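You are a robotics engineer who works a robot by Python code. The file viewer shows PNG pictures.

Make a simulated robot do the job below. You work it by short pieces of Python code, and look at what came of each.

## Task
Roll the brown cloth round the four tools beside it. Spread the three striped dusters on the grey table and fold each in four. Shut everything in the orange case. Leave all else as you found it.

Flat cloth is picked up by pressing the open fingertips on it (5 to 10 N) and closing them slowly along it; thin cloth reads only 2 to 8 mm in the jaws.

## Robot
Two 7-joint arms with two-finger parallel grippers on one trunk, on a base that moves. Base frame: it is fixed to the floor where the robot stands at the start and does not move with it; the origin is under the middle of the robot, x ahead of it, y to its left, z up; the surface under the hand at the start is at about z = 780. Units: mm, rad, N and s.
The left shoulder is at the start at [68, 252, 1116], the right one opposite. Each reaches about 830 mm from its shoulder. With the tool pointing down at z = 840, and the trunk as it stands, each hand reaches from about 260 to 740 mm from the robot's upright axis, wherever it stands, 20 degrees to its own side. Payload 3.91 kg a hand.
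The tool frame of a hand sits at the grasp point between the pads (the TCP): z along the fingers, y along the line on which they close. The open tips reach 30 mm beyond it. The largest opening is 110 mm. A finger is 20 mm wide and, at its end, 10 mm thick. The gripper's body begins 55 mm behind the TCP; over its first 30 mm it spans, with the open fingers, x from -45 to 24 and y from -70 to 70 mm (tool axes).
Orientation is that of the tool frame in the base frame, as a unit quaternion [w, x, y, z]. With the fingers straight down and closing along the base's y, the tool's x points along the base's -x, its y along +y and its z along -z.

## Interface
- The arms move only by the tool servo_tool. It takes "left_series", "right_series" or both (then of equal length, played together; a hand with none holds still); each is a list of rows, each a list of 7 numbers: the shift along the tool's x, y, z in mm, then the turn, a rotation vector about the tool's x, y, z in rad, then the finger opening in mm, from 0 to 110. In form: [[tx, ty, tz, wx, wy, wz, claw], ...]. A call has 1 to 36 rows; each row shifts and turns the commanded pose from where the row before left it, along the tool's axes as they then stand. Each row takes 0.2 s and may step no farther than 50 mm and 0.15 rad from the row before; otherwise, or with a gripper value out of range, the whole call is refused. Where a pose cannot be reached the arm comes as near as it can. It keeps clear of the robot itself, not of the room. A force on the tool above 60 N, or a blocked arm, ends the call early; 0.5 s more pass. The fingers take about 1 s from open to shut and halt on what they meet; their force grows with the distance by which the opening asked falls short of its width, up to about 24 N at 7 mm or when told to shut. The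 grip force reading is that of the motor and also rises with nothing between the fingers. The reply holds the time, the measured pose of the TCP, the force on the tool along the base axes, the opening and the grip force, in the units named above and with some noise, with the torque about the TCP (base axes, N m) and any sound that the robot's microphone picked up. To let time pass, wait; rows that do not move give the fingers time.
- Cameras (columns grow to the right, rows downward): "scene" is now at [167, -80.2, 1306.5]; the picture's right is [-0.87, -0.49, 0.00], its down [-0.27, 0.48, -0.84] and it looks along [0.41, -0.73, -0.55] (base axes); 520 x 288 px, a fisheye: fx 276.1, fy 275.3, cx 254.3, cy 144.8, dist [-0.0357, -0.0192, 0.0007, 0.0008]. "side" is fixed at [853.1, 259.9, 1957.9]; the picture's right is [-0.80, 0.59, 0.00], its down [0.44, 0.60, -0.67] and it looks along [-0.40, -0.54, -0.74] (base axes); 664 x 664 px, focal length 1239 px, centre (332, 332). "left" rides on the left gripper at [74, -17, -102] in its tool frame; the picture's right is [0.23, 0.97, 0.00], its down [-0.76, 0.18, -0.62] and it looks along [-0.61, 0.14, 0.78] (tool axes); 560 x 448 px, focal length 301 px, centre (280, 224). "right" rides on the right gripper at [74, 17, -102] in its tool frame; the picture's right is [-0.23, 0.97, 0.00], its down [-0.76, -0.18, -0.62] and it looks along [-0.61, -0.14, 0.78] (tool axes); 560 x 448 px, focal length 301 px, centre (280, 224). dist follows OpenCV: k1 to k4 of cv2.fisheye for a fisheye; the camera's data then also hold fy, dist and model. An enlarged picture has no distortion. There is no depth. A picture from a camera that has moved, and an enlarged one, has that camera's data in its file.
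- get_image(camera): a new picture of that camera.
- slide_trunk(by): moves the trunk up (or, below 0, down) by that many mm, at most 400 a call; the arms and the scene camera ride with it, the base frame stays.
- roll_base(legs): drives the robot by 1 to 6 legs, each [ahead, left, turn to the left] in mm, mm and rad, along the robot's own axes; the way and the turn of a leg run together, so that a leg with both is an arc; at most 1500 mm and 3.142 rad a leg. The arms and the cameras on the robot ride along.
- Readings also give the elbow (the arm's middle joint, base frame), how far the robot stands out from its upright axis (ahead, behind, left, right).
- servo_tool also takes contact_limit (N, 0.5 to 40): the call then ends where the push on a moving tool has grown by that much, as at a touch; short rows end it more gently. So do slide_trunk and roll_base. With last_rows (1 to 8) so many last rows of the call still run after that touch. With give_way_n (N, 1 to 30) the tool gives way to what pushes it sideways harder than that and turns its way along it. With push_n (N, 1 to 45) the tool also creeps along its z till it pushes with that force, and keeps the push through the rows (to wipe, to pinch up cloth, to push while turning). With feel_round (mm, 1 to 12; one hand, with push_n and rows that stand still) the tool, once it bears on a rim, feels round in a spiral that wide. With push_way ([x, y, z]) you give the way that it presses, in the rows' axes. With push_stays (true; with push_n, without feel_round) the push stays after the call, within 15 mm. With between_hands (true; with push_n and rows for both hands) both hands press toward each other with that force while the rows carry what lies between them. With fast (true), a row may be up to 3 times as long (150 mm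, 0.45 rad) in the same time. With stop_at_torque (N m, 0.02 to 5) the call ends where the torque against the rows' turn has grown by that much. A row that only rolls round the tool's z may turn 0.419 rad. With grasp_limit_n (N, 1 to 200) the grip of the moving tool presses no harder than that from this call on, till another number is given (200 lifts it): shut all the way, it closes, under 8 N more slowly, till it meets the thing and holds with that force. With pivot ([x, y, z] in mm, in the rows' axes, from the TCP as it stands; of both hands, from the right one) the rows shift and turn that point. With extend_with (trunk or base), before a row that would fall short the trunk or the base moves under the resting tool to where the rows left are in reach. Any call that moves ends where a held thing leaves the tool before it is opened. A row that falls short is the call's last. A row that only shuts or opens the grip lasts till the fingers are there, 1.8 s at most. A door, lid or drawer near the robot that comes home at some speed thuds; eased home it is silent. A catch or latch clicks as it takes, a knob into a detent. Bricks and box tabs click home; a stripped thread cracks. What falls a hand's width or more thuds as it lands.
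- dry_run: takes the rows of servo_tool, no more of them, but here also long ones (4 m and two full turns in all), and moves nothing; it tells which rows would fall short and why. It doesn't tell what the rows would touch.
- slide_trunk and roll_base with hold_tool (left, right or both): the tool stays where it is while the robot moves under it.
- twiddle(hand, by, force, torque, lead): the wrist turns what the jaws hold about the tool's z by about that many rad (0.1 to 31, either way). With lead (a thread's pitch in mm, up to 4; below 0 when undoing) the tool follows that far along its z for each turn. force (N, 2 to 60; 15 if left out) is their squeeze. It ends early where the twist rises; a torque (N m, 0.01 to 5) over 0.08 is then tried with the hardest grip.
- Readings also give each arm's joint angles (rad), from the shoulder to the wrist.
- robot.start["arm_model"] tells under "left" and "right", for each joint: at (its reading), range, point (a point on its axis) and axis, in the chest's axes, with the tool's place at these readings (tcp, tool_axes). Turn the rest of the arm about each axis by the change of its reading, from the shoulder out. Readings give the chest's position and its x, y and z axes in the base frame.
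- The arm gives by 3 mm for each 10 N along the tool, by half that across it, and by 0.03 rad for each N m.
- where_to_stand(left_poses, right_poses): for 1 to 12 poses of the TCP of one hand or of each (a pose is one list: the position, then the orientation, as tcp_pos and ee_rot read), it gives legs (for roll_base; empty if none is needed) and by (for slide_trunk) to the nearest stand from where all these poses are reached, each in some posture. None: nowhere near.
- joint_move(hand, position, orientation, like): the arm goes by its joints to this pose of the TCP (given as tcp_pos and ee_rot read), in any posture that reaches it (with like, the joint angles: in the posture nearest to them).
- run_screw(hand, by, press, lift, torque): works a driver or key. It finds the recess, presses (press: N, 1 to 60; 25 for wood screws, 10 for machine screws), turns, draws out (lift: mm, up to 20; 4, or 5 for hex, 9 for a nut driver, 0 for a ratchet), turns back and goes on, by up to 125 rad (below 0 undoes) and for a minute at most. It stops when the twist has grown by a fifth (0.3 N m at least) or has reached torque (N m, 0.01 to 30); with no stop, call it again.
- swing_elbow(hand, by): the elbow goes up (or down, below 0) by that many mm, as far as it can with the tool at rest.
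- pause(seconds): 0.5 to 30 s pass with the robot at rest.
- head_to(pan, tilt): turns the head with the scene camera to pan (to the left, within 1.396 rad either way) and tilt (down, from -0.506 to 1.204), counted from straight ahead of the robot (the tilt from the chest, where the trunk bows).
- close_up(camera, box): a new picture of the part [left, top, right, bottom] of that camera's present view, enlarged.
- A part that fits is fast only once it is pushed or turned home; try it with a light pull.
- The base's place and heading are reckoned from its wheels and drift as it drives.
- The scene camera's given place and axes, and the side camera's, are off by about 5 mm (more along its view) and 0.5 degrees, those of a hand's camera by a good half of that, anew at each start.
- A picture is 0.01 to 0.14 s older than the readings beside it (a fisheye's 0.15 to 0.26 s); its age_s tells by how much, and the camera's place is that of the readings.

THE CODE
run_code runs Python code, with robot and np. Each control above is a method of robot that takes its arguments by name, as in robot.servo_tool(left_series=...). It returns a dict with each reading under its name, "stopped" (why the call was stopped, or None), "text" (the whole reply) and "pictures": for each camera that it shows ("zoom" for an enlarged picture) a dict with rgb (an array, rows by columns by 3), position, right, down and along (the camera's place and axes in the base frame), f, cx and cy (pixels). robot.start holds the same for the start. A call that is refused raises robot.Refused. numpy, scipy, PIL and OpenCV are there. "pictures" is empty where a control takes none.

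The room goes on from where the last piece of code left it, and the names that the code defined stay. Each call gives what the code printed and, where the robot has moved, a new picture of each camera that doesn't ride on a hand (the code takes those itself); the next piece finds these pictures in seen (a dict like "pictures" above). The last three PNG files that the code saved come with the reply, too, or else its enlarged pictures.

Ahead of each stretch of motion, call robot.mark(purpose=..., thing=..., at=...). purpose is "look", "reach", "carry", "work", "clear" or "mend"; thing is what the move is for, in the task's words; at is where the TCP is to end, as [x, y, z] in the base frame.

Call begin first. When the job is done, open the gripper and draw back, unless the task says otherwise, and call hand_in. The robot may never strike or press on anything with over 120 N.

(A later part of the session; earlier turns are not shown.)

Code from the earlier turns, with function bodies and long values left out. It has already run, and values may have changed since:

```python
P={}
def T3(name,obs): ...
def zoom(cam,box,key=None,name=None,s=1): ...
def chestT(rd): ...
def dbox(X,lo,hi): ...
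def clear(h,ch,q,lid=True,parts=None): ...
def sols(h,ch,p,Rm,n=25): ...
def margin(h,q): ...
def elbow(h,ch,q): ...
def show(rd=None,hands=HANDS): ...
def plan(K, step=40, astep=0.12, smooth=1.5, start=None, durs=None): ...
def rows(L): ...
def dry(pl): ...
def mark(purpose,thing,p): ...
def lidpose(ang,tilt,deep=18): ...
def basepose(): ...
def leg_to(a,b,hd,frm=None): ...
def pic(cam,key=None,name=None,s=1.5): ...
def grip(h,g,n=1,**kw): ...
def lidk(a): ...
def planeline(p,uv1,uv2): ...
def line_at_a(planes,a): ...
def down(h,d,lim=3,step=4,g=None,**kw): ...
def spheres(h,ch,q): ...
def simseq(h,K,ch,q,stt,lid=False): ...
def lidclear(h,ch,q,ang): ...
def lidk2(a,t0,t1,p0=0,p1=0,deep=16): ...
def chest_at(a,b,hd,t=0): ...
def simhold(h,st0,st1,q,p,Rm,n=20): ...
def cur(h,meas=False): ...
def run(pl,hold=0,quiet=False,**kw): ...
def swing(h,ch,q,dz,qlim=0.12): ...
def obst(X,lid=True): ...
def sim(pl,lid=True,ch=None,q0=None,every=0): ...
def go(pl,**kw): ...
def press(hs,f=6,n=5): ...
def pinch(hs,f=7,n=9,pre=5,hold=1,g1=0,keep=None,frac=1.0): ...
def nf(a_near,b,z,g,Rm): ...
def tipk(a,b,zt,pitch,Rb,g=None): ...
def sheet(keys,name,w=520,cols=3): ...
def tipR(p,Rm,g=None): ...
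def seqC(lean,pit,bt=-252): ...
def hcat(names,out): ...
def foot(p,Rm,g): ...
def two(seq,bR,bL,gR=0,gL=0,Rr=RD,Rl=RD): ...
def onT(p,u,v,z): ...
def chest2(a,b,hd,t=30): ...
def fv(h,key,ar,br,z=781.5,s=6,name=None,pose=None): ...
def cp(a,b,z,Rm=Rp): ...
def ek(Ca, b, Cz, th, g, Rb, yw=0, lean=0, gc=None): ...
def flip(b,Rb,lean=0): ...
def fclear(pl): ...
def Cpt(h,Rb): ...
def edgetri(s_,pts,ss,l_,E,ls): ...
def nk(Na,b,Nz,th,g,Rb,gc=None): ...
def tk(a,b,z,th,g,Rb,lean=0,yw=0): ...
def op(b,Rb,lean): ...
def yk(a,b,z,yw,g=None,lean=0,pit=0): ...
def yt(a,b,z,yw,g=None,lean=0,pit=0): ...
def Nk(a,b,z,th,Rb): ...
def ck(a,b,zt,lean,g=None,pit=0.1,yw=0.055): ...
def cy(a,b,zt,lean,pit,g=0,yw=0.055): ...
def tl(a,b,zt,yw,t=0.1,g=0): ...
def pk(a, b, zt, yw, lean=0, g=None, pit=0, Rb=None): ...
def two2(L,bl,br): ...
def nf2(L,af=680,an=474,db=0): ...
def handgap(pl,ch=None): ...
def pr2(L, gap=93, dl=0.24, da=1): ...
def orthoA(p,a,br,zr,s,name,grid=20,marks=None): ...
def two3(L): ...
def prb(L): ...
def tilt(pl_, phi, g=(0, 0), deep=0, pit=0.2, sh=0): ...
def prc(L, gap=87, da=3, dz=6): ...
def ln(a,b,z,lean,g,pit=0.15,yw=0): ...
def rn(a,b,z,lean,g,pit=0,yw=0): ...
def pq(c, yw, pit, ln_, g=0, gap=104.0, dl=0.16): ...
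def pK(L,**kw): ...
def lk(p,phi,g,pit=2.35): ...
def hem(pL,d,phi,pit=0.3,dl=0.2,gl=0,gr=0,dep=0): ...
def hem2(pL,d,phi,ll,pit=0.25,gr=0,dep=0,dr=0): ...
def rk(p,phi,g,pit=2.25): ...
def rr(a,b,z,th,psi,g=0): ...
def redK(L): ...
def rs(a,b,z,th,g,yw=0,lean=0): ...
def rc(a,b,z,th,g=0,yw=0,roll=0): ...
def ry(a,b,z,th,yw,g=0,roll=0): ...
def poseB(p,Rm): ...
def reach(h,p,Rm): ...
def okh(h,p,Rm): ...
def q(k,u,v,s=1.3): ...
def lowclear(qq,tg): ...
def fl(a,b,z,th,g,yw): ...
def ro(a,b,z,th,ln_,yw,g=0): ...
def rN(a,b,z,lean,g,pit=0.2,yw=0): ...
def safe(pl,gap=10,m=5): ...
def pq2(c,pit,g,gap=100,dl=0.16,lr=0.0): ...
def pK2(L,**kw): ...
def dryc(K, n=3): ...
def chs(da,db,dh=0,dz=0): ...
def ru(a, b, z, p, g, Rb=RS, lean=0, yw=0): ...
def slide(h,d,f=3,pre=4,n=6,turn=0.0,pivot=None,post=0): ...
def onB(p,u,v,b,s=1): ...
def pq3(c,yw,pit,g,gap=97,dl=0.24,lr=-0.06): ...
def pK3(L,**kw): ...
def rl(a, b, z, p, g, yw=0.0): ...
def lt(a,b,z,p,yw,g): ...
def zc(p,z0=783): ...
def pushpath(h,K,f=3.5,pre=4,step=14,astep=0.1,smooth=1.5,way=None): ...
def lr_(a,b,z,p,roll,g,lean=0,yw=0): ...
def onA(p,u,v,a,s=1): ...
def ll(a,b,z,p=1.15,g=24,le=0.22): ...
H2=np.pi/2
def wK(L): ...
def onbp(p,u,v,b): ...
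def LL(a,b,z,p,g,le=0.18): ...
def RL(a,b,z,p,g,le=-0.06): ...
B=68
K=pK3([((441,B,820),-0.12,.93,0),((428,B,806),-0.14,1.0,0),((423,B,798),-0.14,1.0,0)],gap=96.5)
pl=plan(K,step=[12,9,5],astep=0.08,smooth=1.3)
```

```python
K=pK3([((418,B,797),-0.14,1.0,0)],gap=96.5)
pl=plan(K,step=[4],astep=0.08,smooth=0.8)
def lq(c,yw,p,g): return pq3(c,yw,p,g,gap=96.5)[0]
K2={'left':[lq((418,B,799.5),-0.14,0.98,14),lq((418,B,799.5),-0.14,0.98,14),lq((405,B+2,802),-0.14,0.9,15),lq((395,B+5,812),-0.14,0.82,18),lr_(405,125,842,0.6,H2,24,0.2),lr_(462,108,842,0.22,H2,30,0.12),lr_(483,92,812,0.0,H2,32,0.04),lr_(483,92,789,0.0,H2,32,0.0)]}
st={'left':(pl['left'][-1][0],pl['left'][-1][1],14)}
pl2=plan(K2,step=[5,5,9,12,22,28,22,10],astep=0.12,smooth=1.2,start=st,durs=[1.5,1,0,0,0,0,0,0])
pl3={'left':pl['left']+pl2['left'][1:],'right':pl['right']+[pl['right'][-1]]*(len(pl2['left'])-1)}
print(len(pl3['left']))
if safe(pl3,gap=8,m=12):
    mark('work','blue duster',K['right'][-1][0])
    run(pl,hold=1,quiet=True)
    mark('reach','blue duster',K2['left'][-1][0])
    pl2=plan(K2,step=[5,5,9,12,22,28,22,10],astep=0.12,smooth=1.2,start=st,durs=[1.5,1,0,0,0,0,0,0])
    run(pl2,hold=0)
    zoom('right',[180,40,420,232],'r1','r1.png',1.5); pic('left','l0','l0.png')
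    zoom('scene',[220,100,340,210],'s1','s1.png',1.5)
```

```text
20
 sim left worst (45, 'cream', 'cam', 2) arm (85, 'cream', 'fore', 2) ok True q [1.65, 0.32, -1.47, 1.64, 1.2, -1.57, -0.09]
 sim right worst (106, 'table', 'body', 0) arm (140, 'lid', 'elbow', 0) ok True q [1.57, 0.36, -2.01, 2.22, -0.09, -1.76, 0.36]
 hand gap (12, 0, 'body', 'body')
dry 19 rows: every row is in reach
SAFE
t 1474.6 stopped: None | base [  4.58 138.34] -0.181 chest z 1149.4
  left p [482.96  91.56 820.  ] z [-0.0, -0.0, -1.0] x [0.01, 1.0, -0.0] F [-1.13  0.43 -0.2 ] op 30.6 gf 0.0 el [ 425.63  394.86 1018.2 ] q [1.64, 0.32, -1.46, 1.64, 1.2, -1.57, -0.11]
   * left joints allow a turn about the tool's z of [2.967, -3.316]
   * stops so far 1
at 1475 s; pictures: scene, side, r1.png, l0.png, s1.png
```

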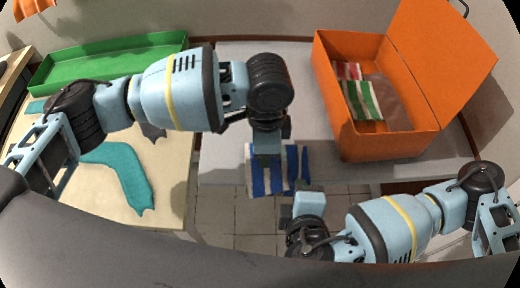

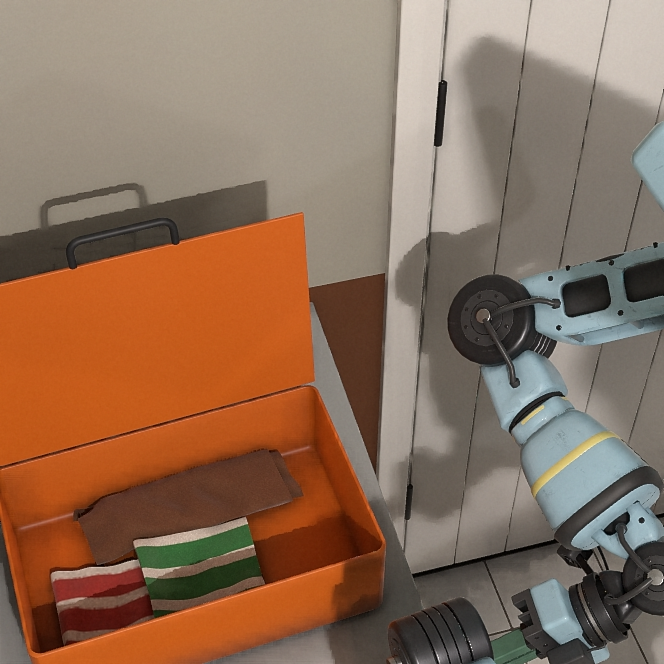

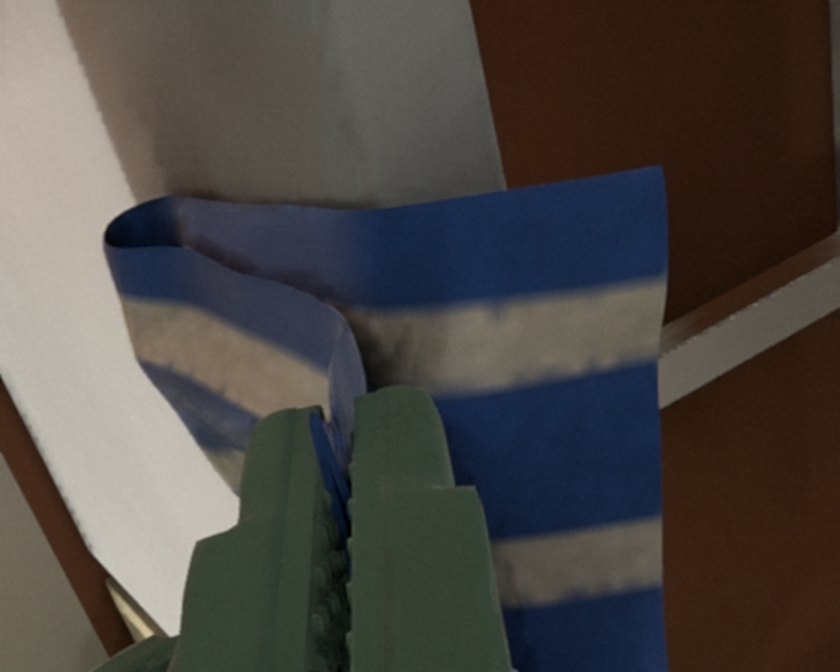

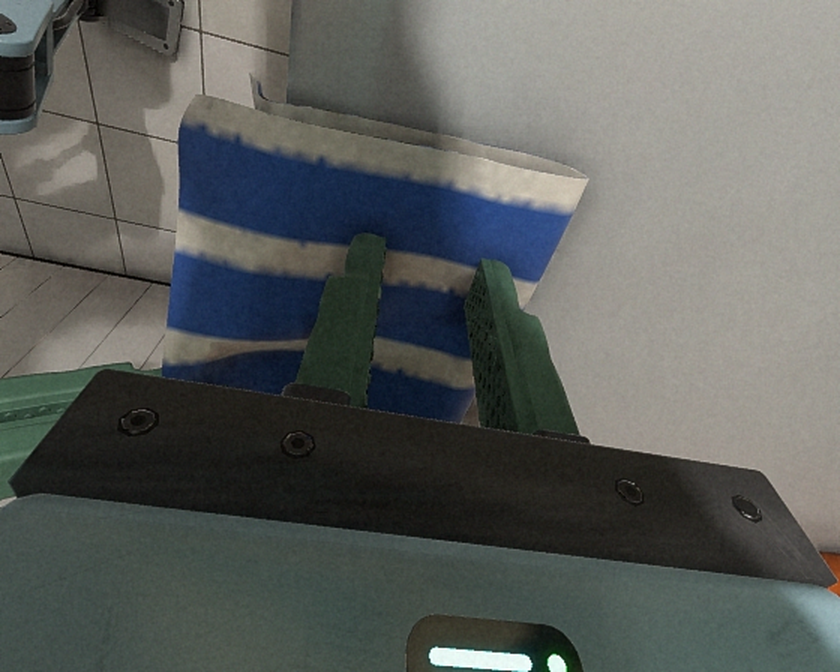

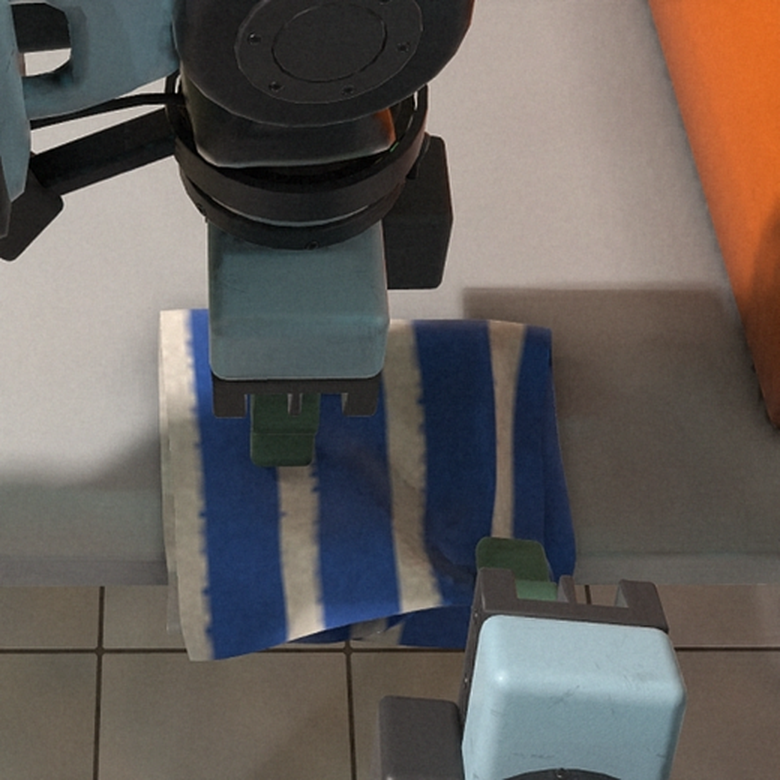

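```python
mark('work','blue duster',cur('left')[0]+[0,0,-6])
press(['left'],f=3,n=4)
def rq(c,yw,p,g): return pq3(c,yw,p,g,gap=96.5)[1]
K2={'right':[rq((418,B,799.5),-0.14,0.98,14),rq((418,B,799.5),-0.14,0.98,14),rq((405,B,802),-0.14,0.92,15),rq((388,B,806),-0.12,0.92,20),rs(372,40,795,1.1,44,-0.06),rl(366,62,752,1.2,58,-0.03)]}
st={'right':(cur('right')[0],cur('right')[1],14)}
pl2=plan(K2,step=[5,5,9,12,20,18],astep=0.12,smooth=1.2,start=st,durs=[1.5,1,0,0,0,0])
pl3={'right':pl2['right'],'left':[cur('left')]*len(pl2['right'])}
if safe(pl3,gap=8,m=12):
    mark('reach','blue duster',K2['right'][-1][0])
    run(pl2,hold=1)
    zoom('right',[140,40,420,264],'r1','r1.png',1.5); pic('left','l0','l0.png')
    zoom('scene',[220,100,340,210],'s1','s1.png',1.5)
```

```text
t 1475.7 stopped: None | base [  4.58 138.34] -0.181 chest z 1149.4
  left p [483.26  91.89 814.4 ] z [-0.0, -0.0, -1.0] x [0.01, 1.0, -0.0] F [-0.83  0.22 -0.2 ] op 30.6 gf 0.0 el [ 424.37  395.35 1016.1 ] q [1.63, 0.32, -1.46, 1.63, 1.19, -1.57, -0.11]
   * left_mean force [-0.62, 0.66, -0.28]
   * right_mean force [-0.27, 0.5, -0.48]
   * left joints allow a turn about the tool's z of [2.967, -3.316]
   * stops so far 1
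 sim right worst (109, 'table', 'body', 0) arm (133, 'caseN', 'elbow', 10) ok True q [1.47, 0.18, -2.19, 2.1, -0.36, -1.92, 0.41]
 sim left worst (88, 'table', 'body', 0) arm (153, 'caseL', 'wrist', 0) ok True q [1.63, 0.32, -1.46, 1.63, 1.19, -1.57, -0.11]
 hand gap (54, 2, 'body', 'body')
dry 10 rows: every row is in reach
SAFE
t 1478.0 stopped: None | base [  4.58 138.34] -0.181 chest z 1148.7
  right p [348.14  62.38 789.9 ] z [0.93, -0.03, -0.36] x [-0.03, -1.0, 0.0] F [-0.52  0.23 -0.4 ] op 57.7 gf 0.0 el [ 263.97 -218.72  927.9 ] q [1.38, 0.23, -2.1, 2.1, -0.45, -1.88, 0.3]
   * right joints allow a turn about the tool's z of [3.491, -4.014]
   * stops so far 1
at 1478 s; pictures: scene, side, r1.png, l0.png, s1.png
```

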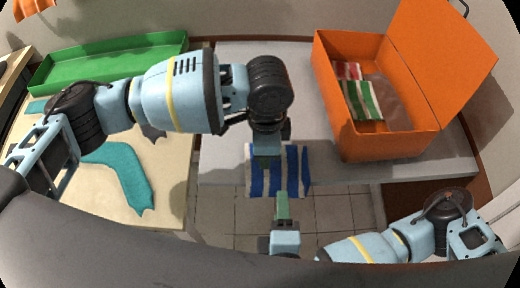

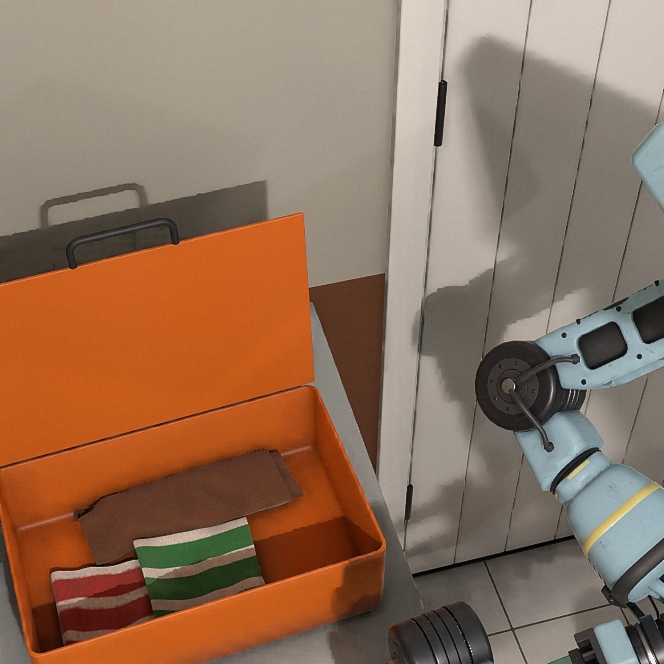

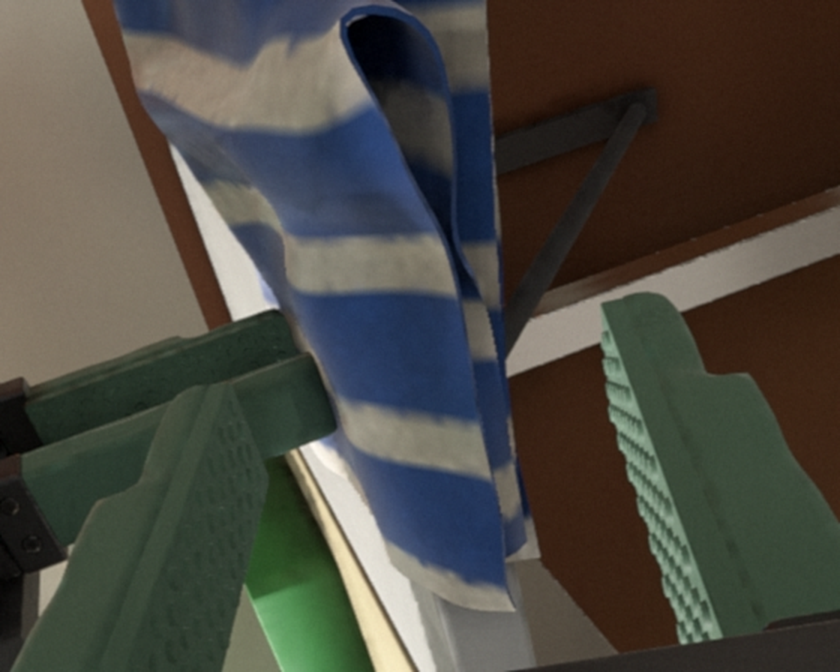

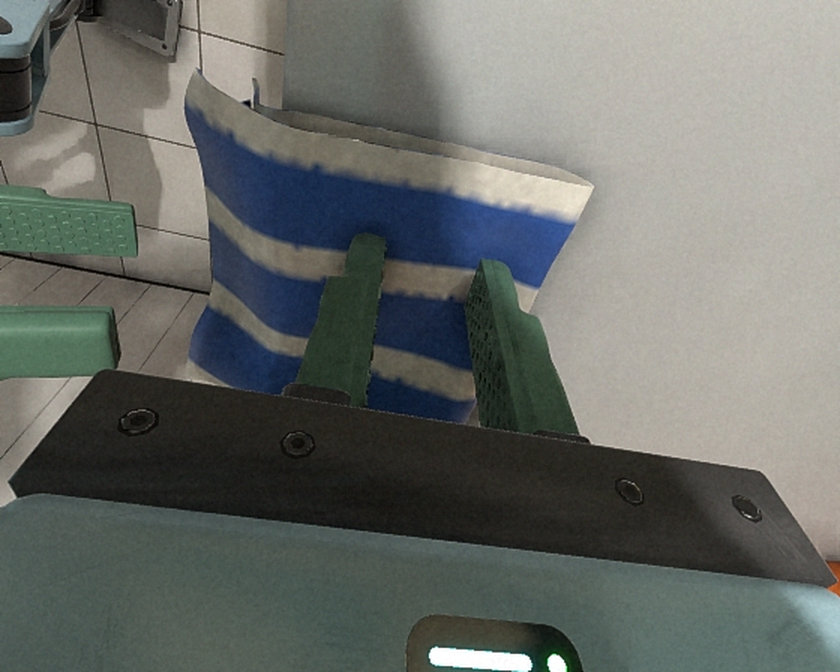

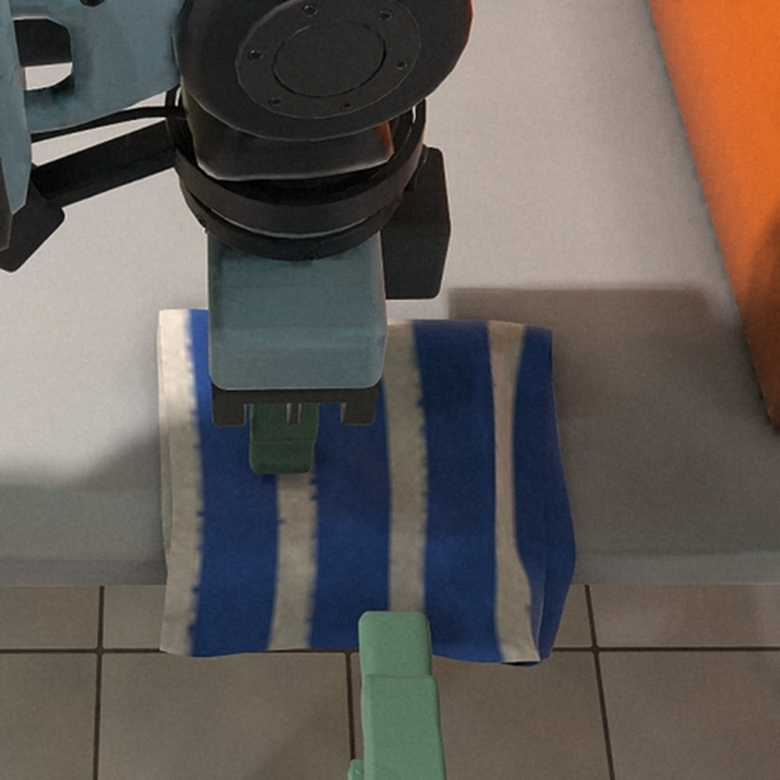

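```python
mark('work','blue duster',cur('left')[0]+[11,0,-2])
slide('left',(11,0),f=3.5,pre=4,n=4,turn=0.04)
zoom('right',[140,40,420,264],'r1','r1.png',1.5); pic('left','l0','l0.png')
zoom('scene',[220,100,340,210],'s1','s1.png',1.5)
```

```text
t 1480.0 stopped: None | base [  4.58 138.34] -0.181 chest z 1148.8
  left p [493.1   91.34 812.  ] z [0.0, -0.0, -1.0] x [-0.03, 1.0, -0.0] F [-2.06  0.07  3.3 ] op 30.4 gf 0.0 el [ 424.47  392.28 1015.1 ] q [1.63, 0.32, -1.45, 1.59, 1.19, -1.56, -0.1]
   * left joints allow a turn about the tool's z of [2.967, -3.491]
   * stops so far 1
at 1480 s; pictures: scene, side, r1.png, l0.png, s1.png
```

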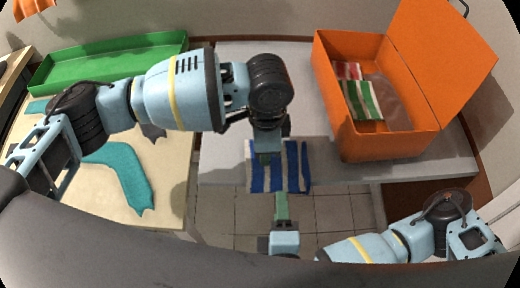

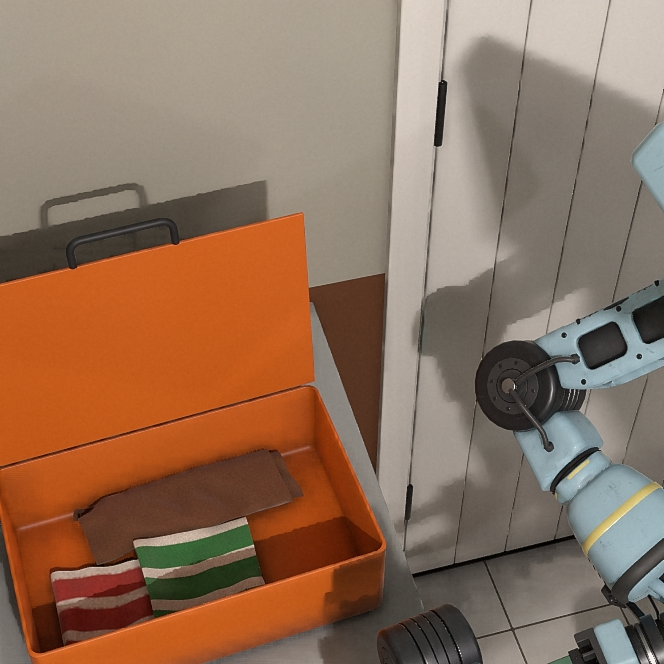

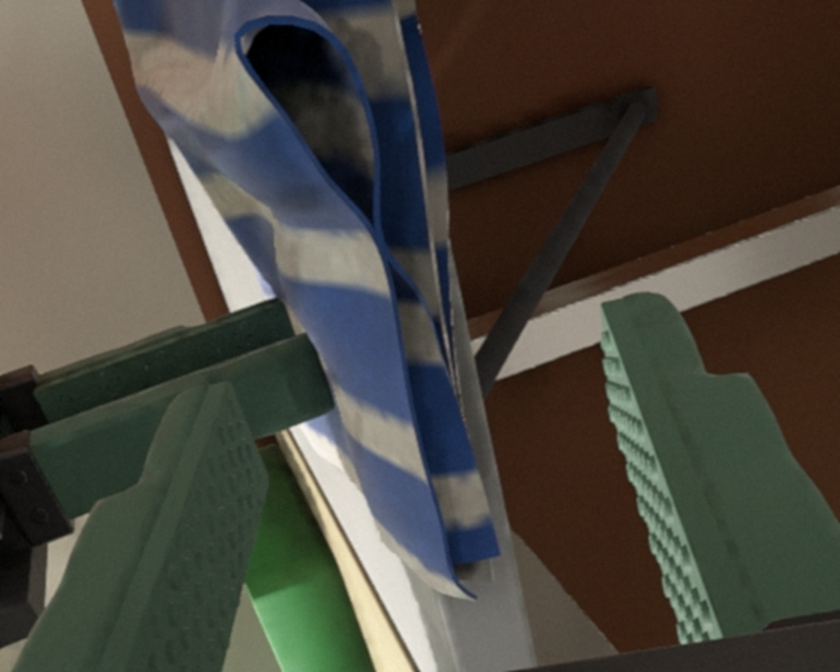

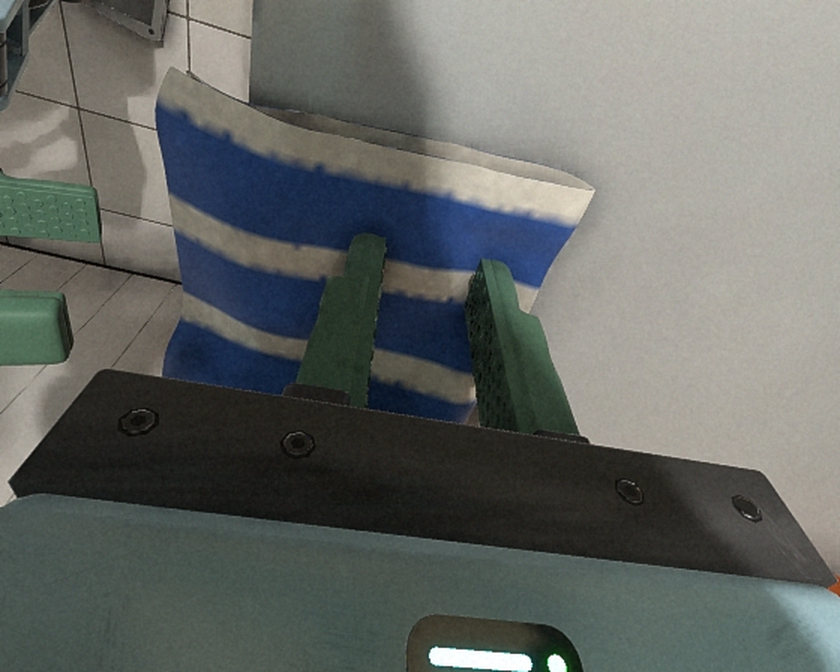

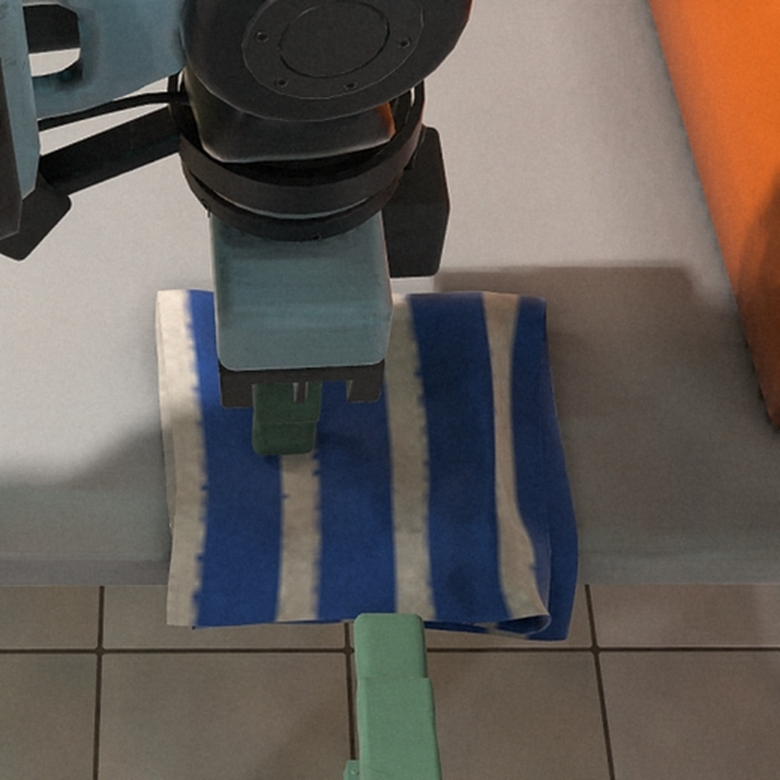

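```python
K={'right':[rl(398,63,749,1.2,58),rl(422,63,749,1.2,56),rl(421.5,63,763,1.22,42),rl(420,63,777,1.25,26),rl(419.5,63,780,1.25,16),rl(419.5,63,782,1.25,10)]}
pl=plan(K,step=[18,13,7,6,3,2],astep=0.12,smooth=1.0)
pl3={'right':pl['right'],'left':[cur('left')]*len(pl['right'])}
if safe(pl3,gap=8,m=12):
    mark('reach','blue duster',K['right'][-1][0])
    run(pl,hold=1)
    zoom('right',[190,60,370,220],'r1','r1.png',1.5); zoom('left',[60,20,260,260],'l1','l1.png',1.5)
    zoom('scene',[240,150,320,210],'s1','s1.png',1.5)
```

```text
sim right worst (85, 'table', 'body', 5) arm (142, 'caseN', 'elbow', 4) ok True q [1.45, 0.25, -2.07, 2.04, -0.43, -1.76, 0.31]
 sim left worst (85, 'table', 'body', 0) arm (151, 'caseL', 'wrist', 0) ok True q [1.63, 0.32, -1.45, 1.59, 1.18, -1.56, -0.1]
 hand gap (63, 5, 'body', 'body')
dry 9 rows: every row is in reach
SAFE
t 1482.3 stopped: None | base [  4.58 138.34] -0.181 chest z 1148.0
  right p [392.6   63.33 796.  ] z [0.95, 0.0, -0.31] x [0.0, -1.0, 0.0] F [-0.44  0.58 -0.6 ] op 9.9 gf 0.1 el [ 263.45 -231.44  933.1 ] q [1.4, 0.27, -2.02, 2.04, -0.48, -1.74, 0.25]
   * right joints allow a turn about the tool's z of [3.665, -4.014]
   * stops so far 1
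at 1482 s; pictures: scene, side, r1.png, l1.png, s1.png
```

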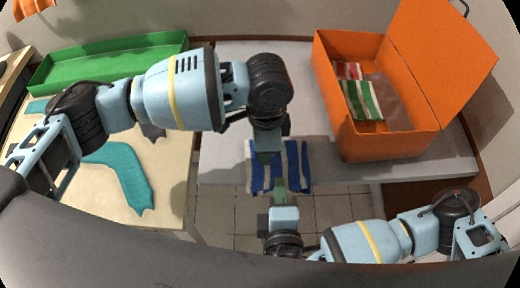

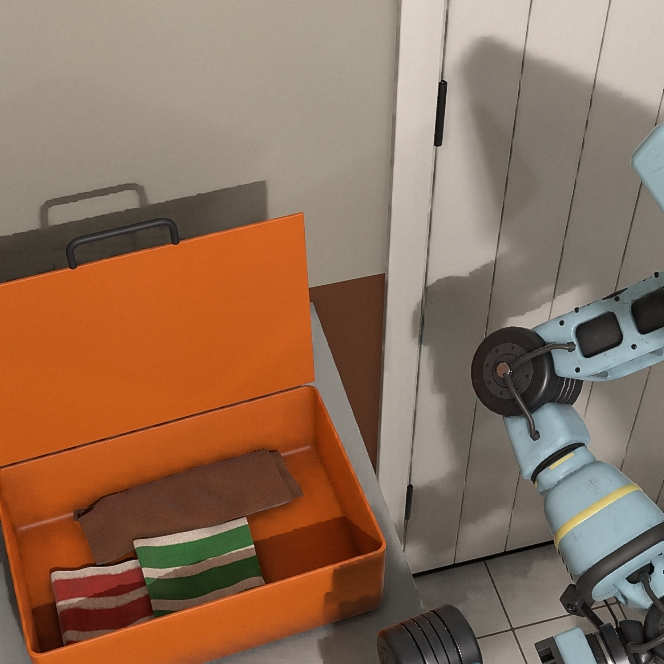

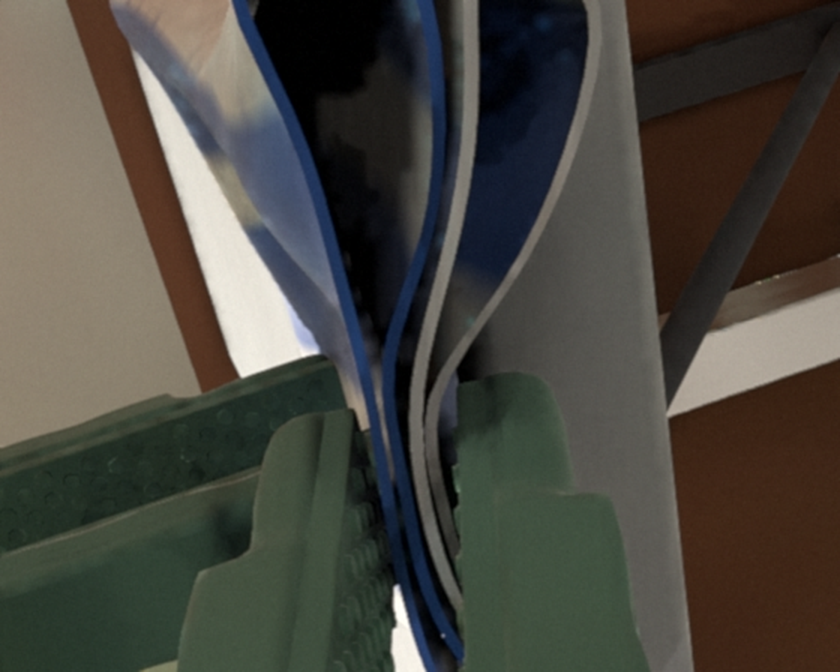

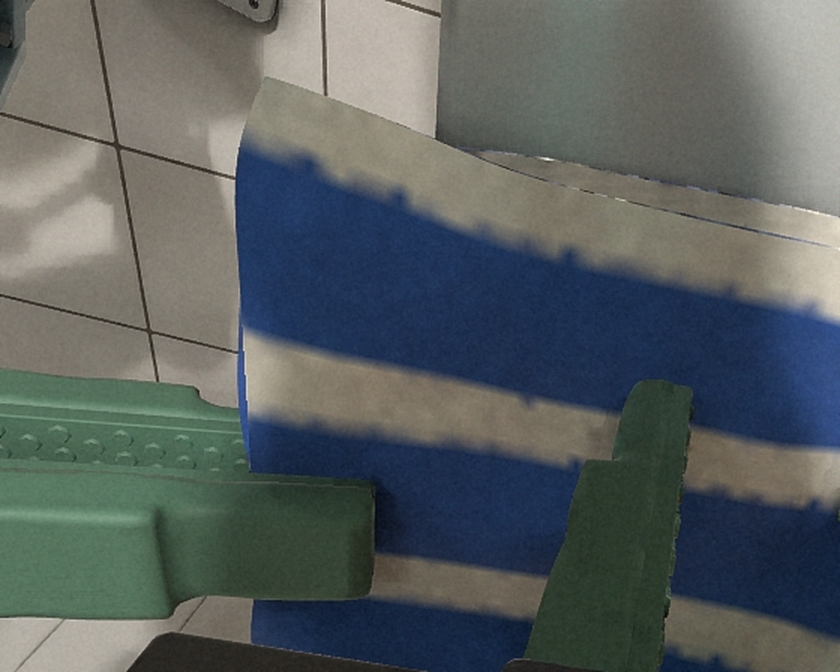

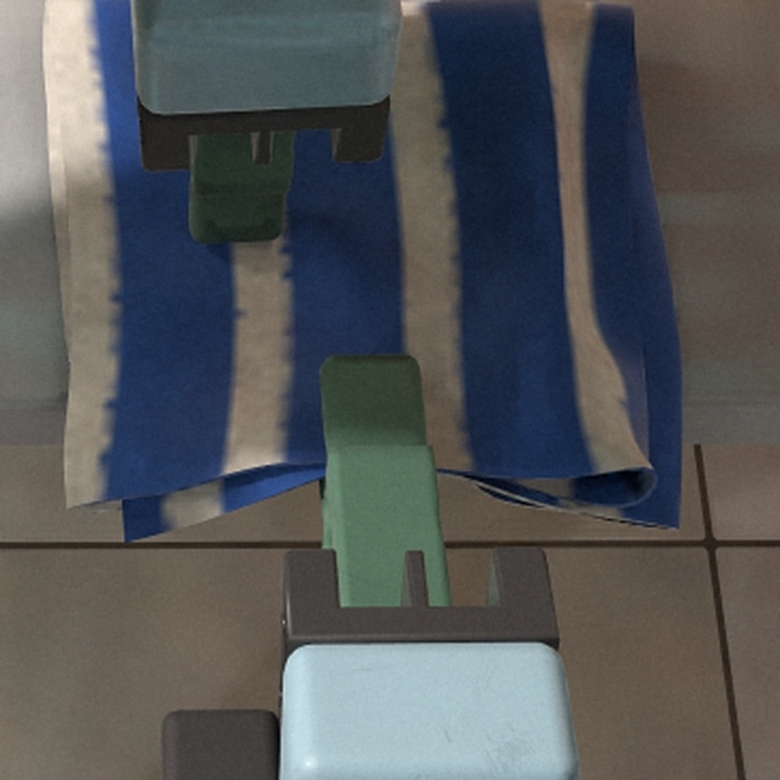

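```python
K={'right':[rl(420,63,783,1.25,0)]}
pl=plan(K,step=[1.5],astep=0.13,smooth=0.5)
for i in range(1,len(pl['right'])):
    p_,R_,g_=pl['right'][i]; pl['right'][i]=(p_,R_,0.0)
mark('reach','blue duster',K['right'][-1][0])
run(pl,hold=3)
zoom('right',[220,110,320,210],'r1','r1.png',1.2)
zoom('side',[0,400,400,664],'d0','d0.png',1.3)
zoom('scene',[310,20,450,170],'s1','s1.png',1.5)
```

```text
t 1483.6 stopped: None | base [  4.58 138.34] -0.181 chest z 1148.0
  right p [391.35  63.5  792.6 ] z [0.95, 0.0, -0.31] x [0.0, -1.0, 0.0] F [-0.44  0.58 -0.3 ] op 4.4 gf 23.4 el [ 262.08 -231.21  931.  ] q [1.39, 0.27, -2.02, 2.03, -0.49, -1.73, 0.25]
   * left_mean force [-1.72, 0.68, 3.04]
   * right_mean force [-0.15, 0.63, -0.35]
   * right joints allow a turn about the tool's z of [3.665, -4.014]
   * stops so far 1
at 1484 s; pictures: scene, side, r1.png, d0.png, s1.png
```

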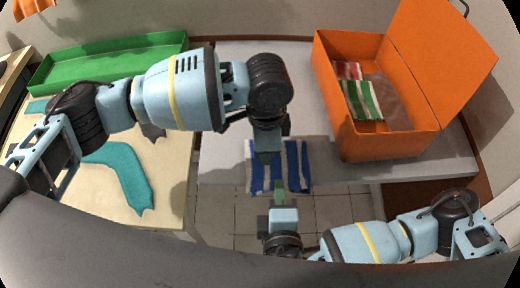

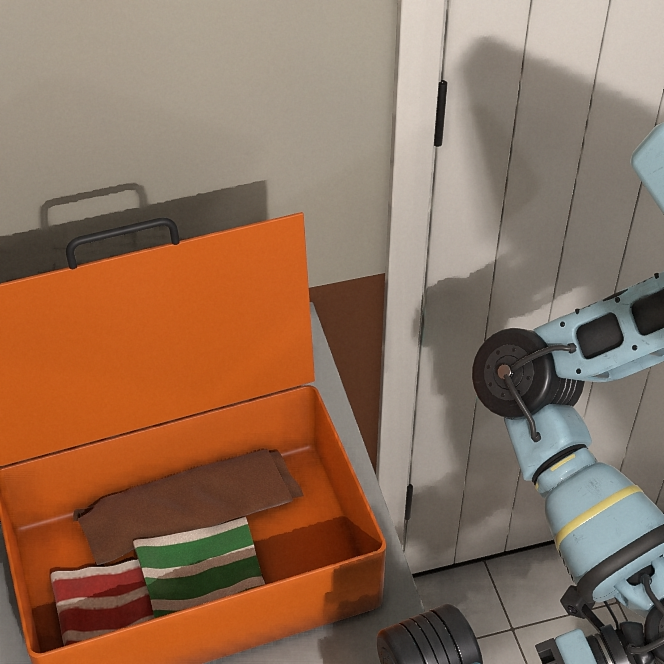

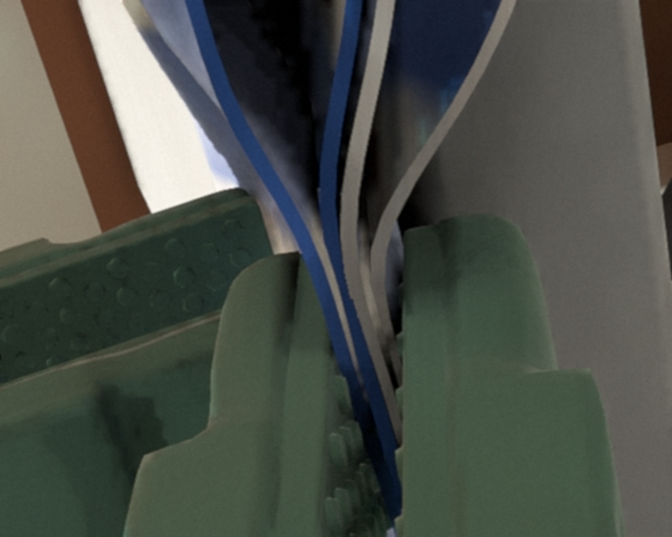

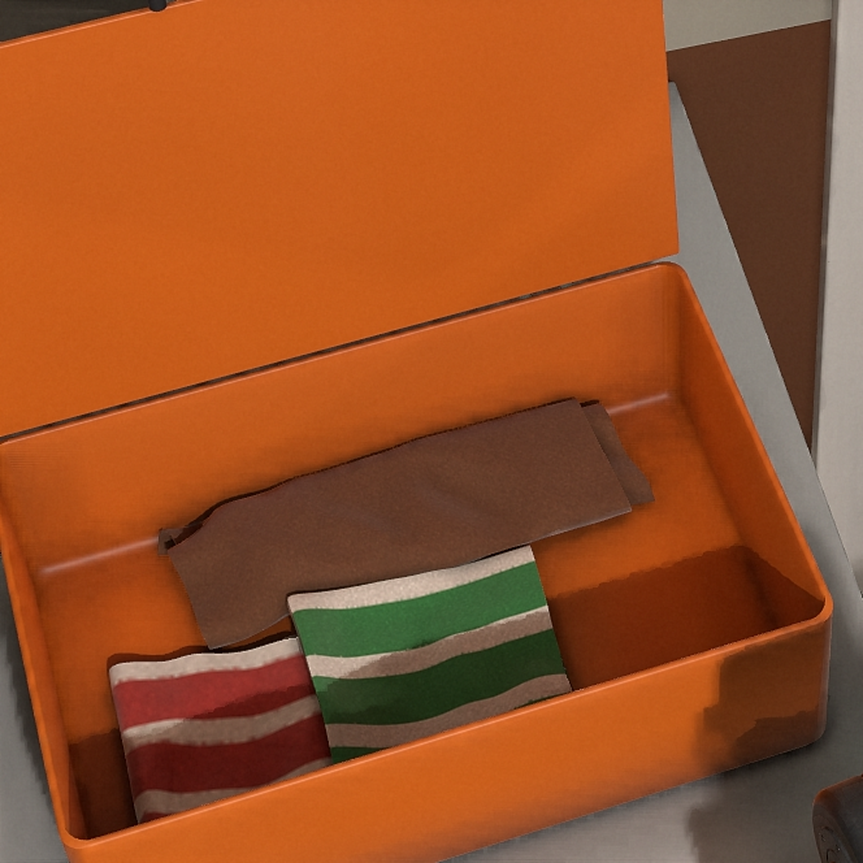

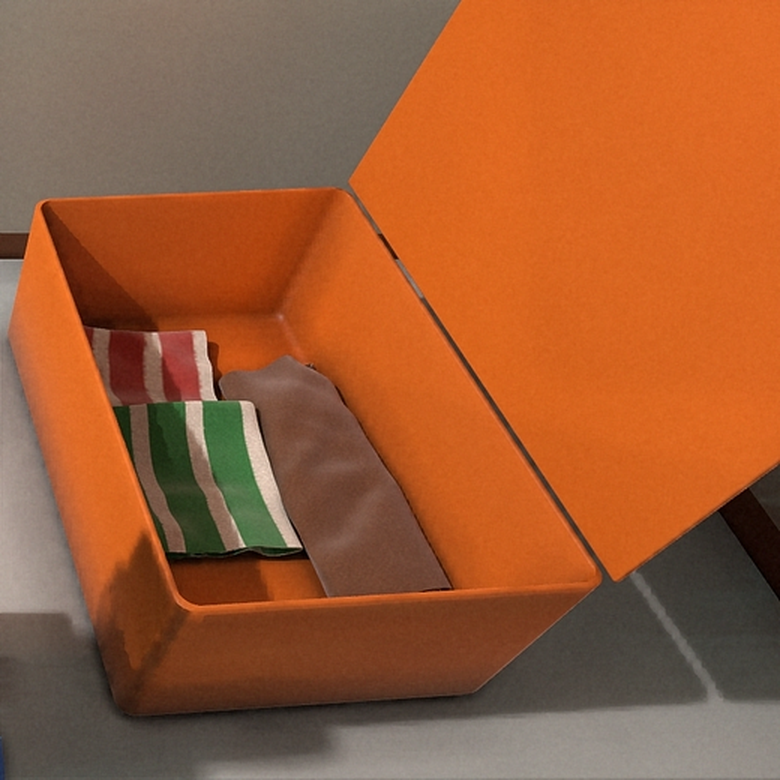

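```python
T3('red far R',[q('d0',110,660,1.3),q('s1',205,331,1.5)])
T3('green far R',[q('d0',290,595,1.3),q('s1',252,402,1.5)])
T3('green near R',[q('d0',532,546,1.3),q('s1',302,550,1.5)])
T3('roll far L',[q('d0',210,648,1.3),q('s1',220,378,1.5)])
T3('rim NL',[q('d0',826,612,1.3),q('s1',187,610,1.5)])
T3('rim NR',[q('d0',678,264,1.3),q('s1',599,581,1.5)])
T3('rim FL',[q('d0',70,846,1.3),q('s1',40,202,1.5)])
T3('lid NR',[q('d0',679,252,1.3),q('s1',615,581,1.5)])
```

```text
red far R [ 807.2  -217.98  786.7 ] [0.2 0.2]
green far R [ 713.57 -223.81  799.4 ] [0.9 0.9]
green near R [ 587.49 -227.84  786.2 ] [0.8 0.8]
roll far L [ 758.08 -217.07  781.5 ] [2.2 2.2]
rim NL [473.46 -90.7  883.9 ] [0.9 0.9]
rim NR [ 485.35 -309.85  886.7 ] [0.4 0.4]
rim FL [827.51 -68.11 884.3 ] [2.6 2.6]
lid NR [ 483.3  -315.44  889.3 ] [0.4 0.4]
at 1484 s; pictures: none, as the robot has not moved
```

```python
KR=[rl(420,63,783,1.25,0),rl(420,63,783,1.25,0),rs(424,63,803,1.15,0),rs(448,66,852,.95,0),rs(492,56,905,.75,0),rs(555,5,995,.6,0),rs(630,-72,1020,.6,0,0.03),rs(730,-143,1010,.72,0,0.07),rs(784,-154,932,.8,0,0.07)]
KL=[lr_(493,93,812,0.0,H2,31,0.0,0.04),lr_(485,140,862,0.1,H2,31,0.05),lr_(470,200,895,0.2,H2,31,0.05),lr_(440,270,920,0.3,H2,31,0.03),lr_(415,320,930,0.35,H2,31,0.0),(None,),(None,),(None,),(None,)]
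pl=plan({'right':KR,'left':KL},step=[14,30,30,26,26,30,30,30,20],astep=0.11,smooth=1.6)
print(len(pl['right']))
ok=safe(pl,gap=20,m=12)
```

```text
33
 sim right worst (42, 'lid', 'cam', 32) arm (60, 'lid', 'fore', 28) ok True q [1.79, 0.27, -1.17, 0.86, 0.93, -0.89, -1.22]
 sim left worst (85, 'table', 'body', 0) arm (151, 'caseL', 'wrist', 0) ok False q [1.32, 0.93, -0.77, 2.48, 1.13, -1.98, -0.16]
 hand gap (76, 0, 'body', 'body')
dry 32 rows: left hand would fall short: row 13, 14, 15 (row 13: joint 4 at its end (1 is at the shoulder); short by 10.0 mm and 0.017 rad; the last pose is in reach with the trunk moved by 50.0 mm; with extend_with the robot looks for a place from which the rows are in reach)
NOT SAFE
at 1484 s; pictures: scene, side
```

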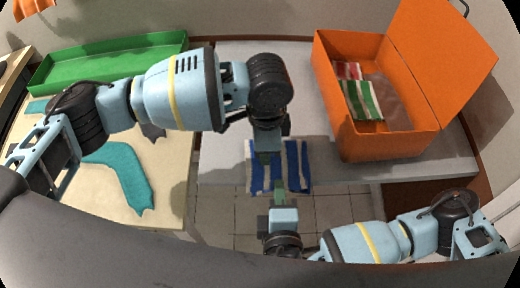

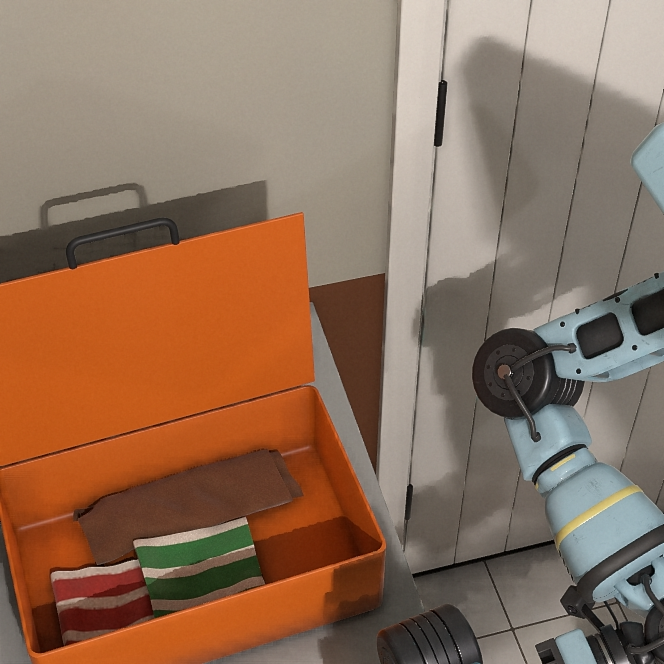

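```python
KR=[rl(420,63,783,1.25,0),rl(420,63,783,1.25,0),rs(424,63,803,1.15,0),rs(448,66,852,.95,0),rs(492,58,910,.75,0),rs(555,12,1005,.6,0),rs(630,-68,1032,.6,0,0.03),rs(730,-146,1020,.72,0,0.07),rs(782,-155,934,.8,0,0.07)]
KL=[lr_(493,93,812,0.0,H2,31,0.0,0.04),lr_(488,140,858,0.05,H2,31,0.05),lr_(478,200,885,0.1,H2,31,0.05),lr_(462,265,900,0.12,H2,31,0.03),lr_(450,310,905,0.12,H2,31,0.0),(None,),(None,),(None,),(None,)]
pl=plan({'right':KR,'left':KL},step=[14,30,30,26,26,30,30,30,20],astep=0.11,smooth=1.6)
if safe(pl,gap=20,m=12):
    mark('carry','blue duster',KR[-1][0])
    run(pl,hold=3)
    pic('right','r0','r0.png')
    zoom('side',[0,400,300,664],'d0','d0.png',1.2)
```

```text
sim right worst (41, 'lid', 'cam', 32) arm (59, 'lid', 'fore', 28) ok True q [1.78, 0.28, -1.16, 0.88, 0.91, -0.9, -1.22]
 sim left worst (85, 'table', 'body', 0) arm (151, 'caseL', 'wrist', 0) ok True q [1.73, 1.04, -1.28, 2.3, 1.35, -1.67, -0.17]
 hand gap (76, 0, 'body', 'body')
dry 32 rows: every row is in reach
SAFE
t 1490.7 stopped: None | base [  4.58 138.34] -0.181 chest z 1148.1
  right p [ 761.18 -157.37  952.9 ] z [0.71, 0.05, -0.7] x [0.07, -1.0, -0.0] F [-0.55  0.33 -0.6 ] op 4.4 gf 24.2 el [ 326.65 -243.8  1068.  ] q [1.78, 0.28, -1.15, 0.87, 0.91, -0.9, -1.22]
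  left p [446.18 309.5  934.2 ] z [0.12, -0.0, -0.99] x [0.0, 1.0, -0.0] F [-0.74  0.25 -0.5 ] op 30.6 gf 0.0 el [ 348.18  607.2  1086.  ] q [1.71, 1.04, -1.26, 2.31, 1.35, -1.68, -0.17]
   * left_mean force [-0.55, 0.64, -0.55]
   * right_mean force [-0.35, 0.46, -0.67]
   * left joints allow a turn about the tool's z of [2.793, -3.142]
   * right joints allow a turn about the tool's z of [4.887, -1.92]
   * stops so far 1
at 1491 s; pictures: scene, side, r0.png, d0.png
```

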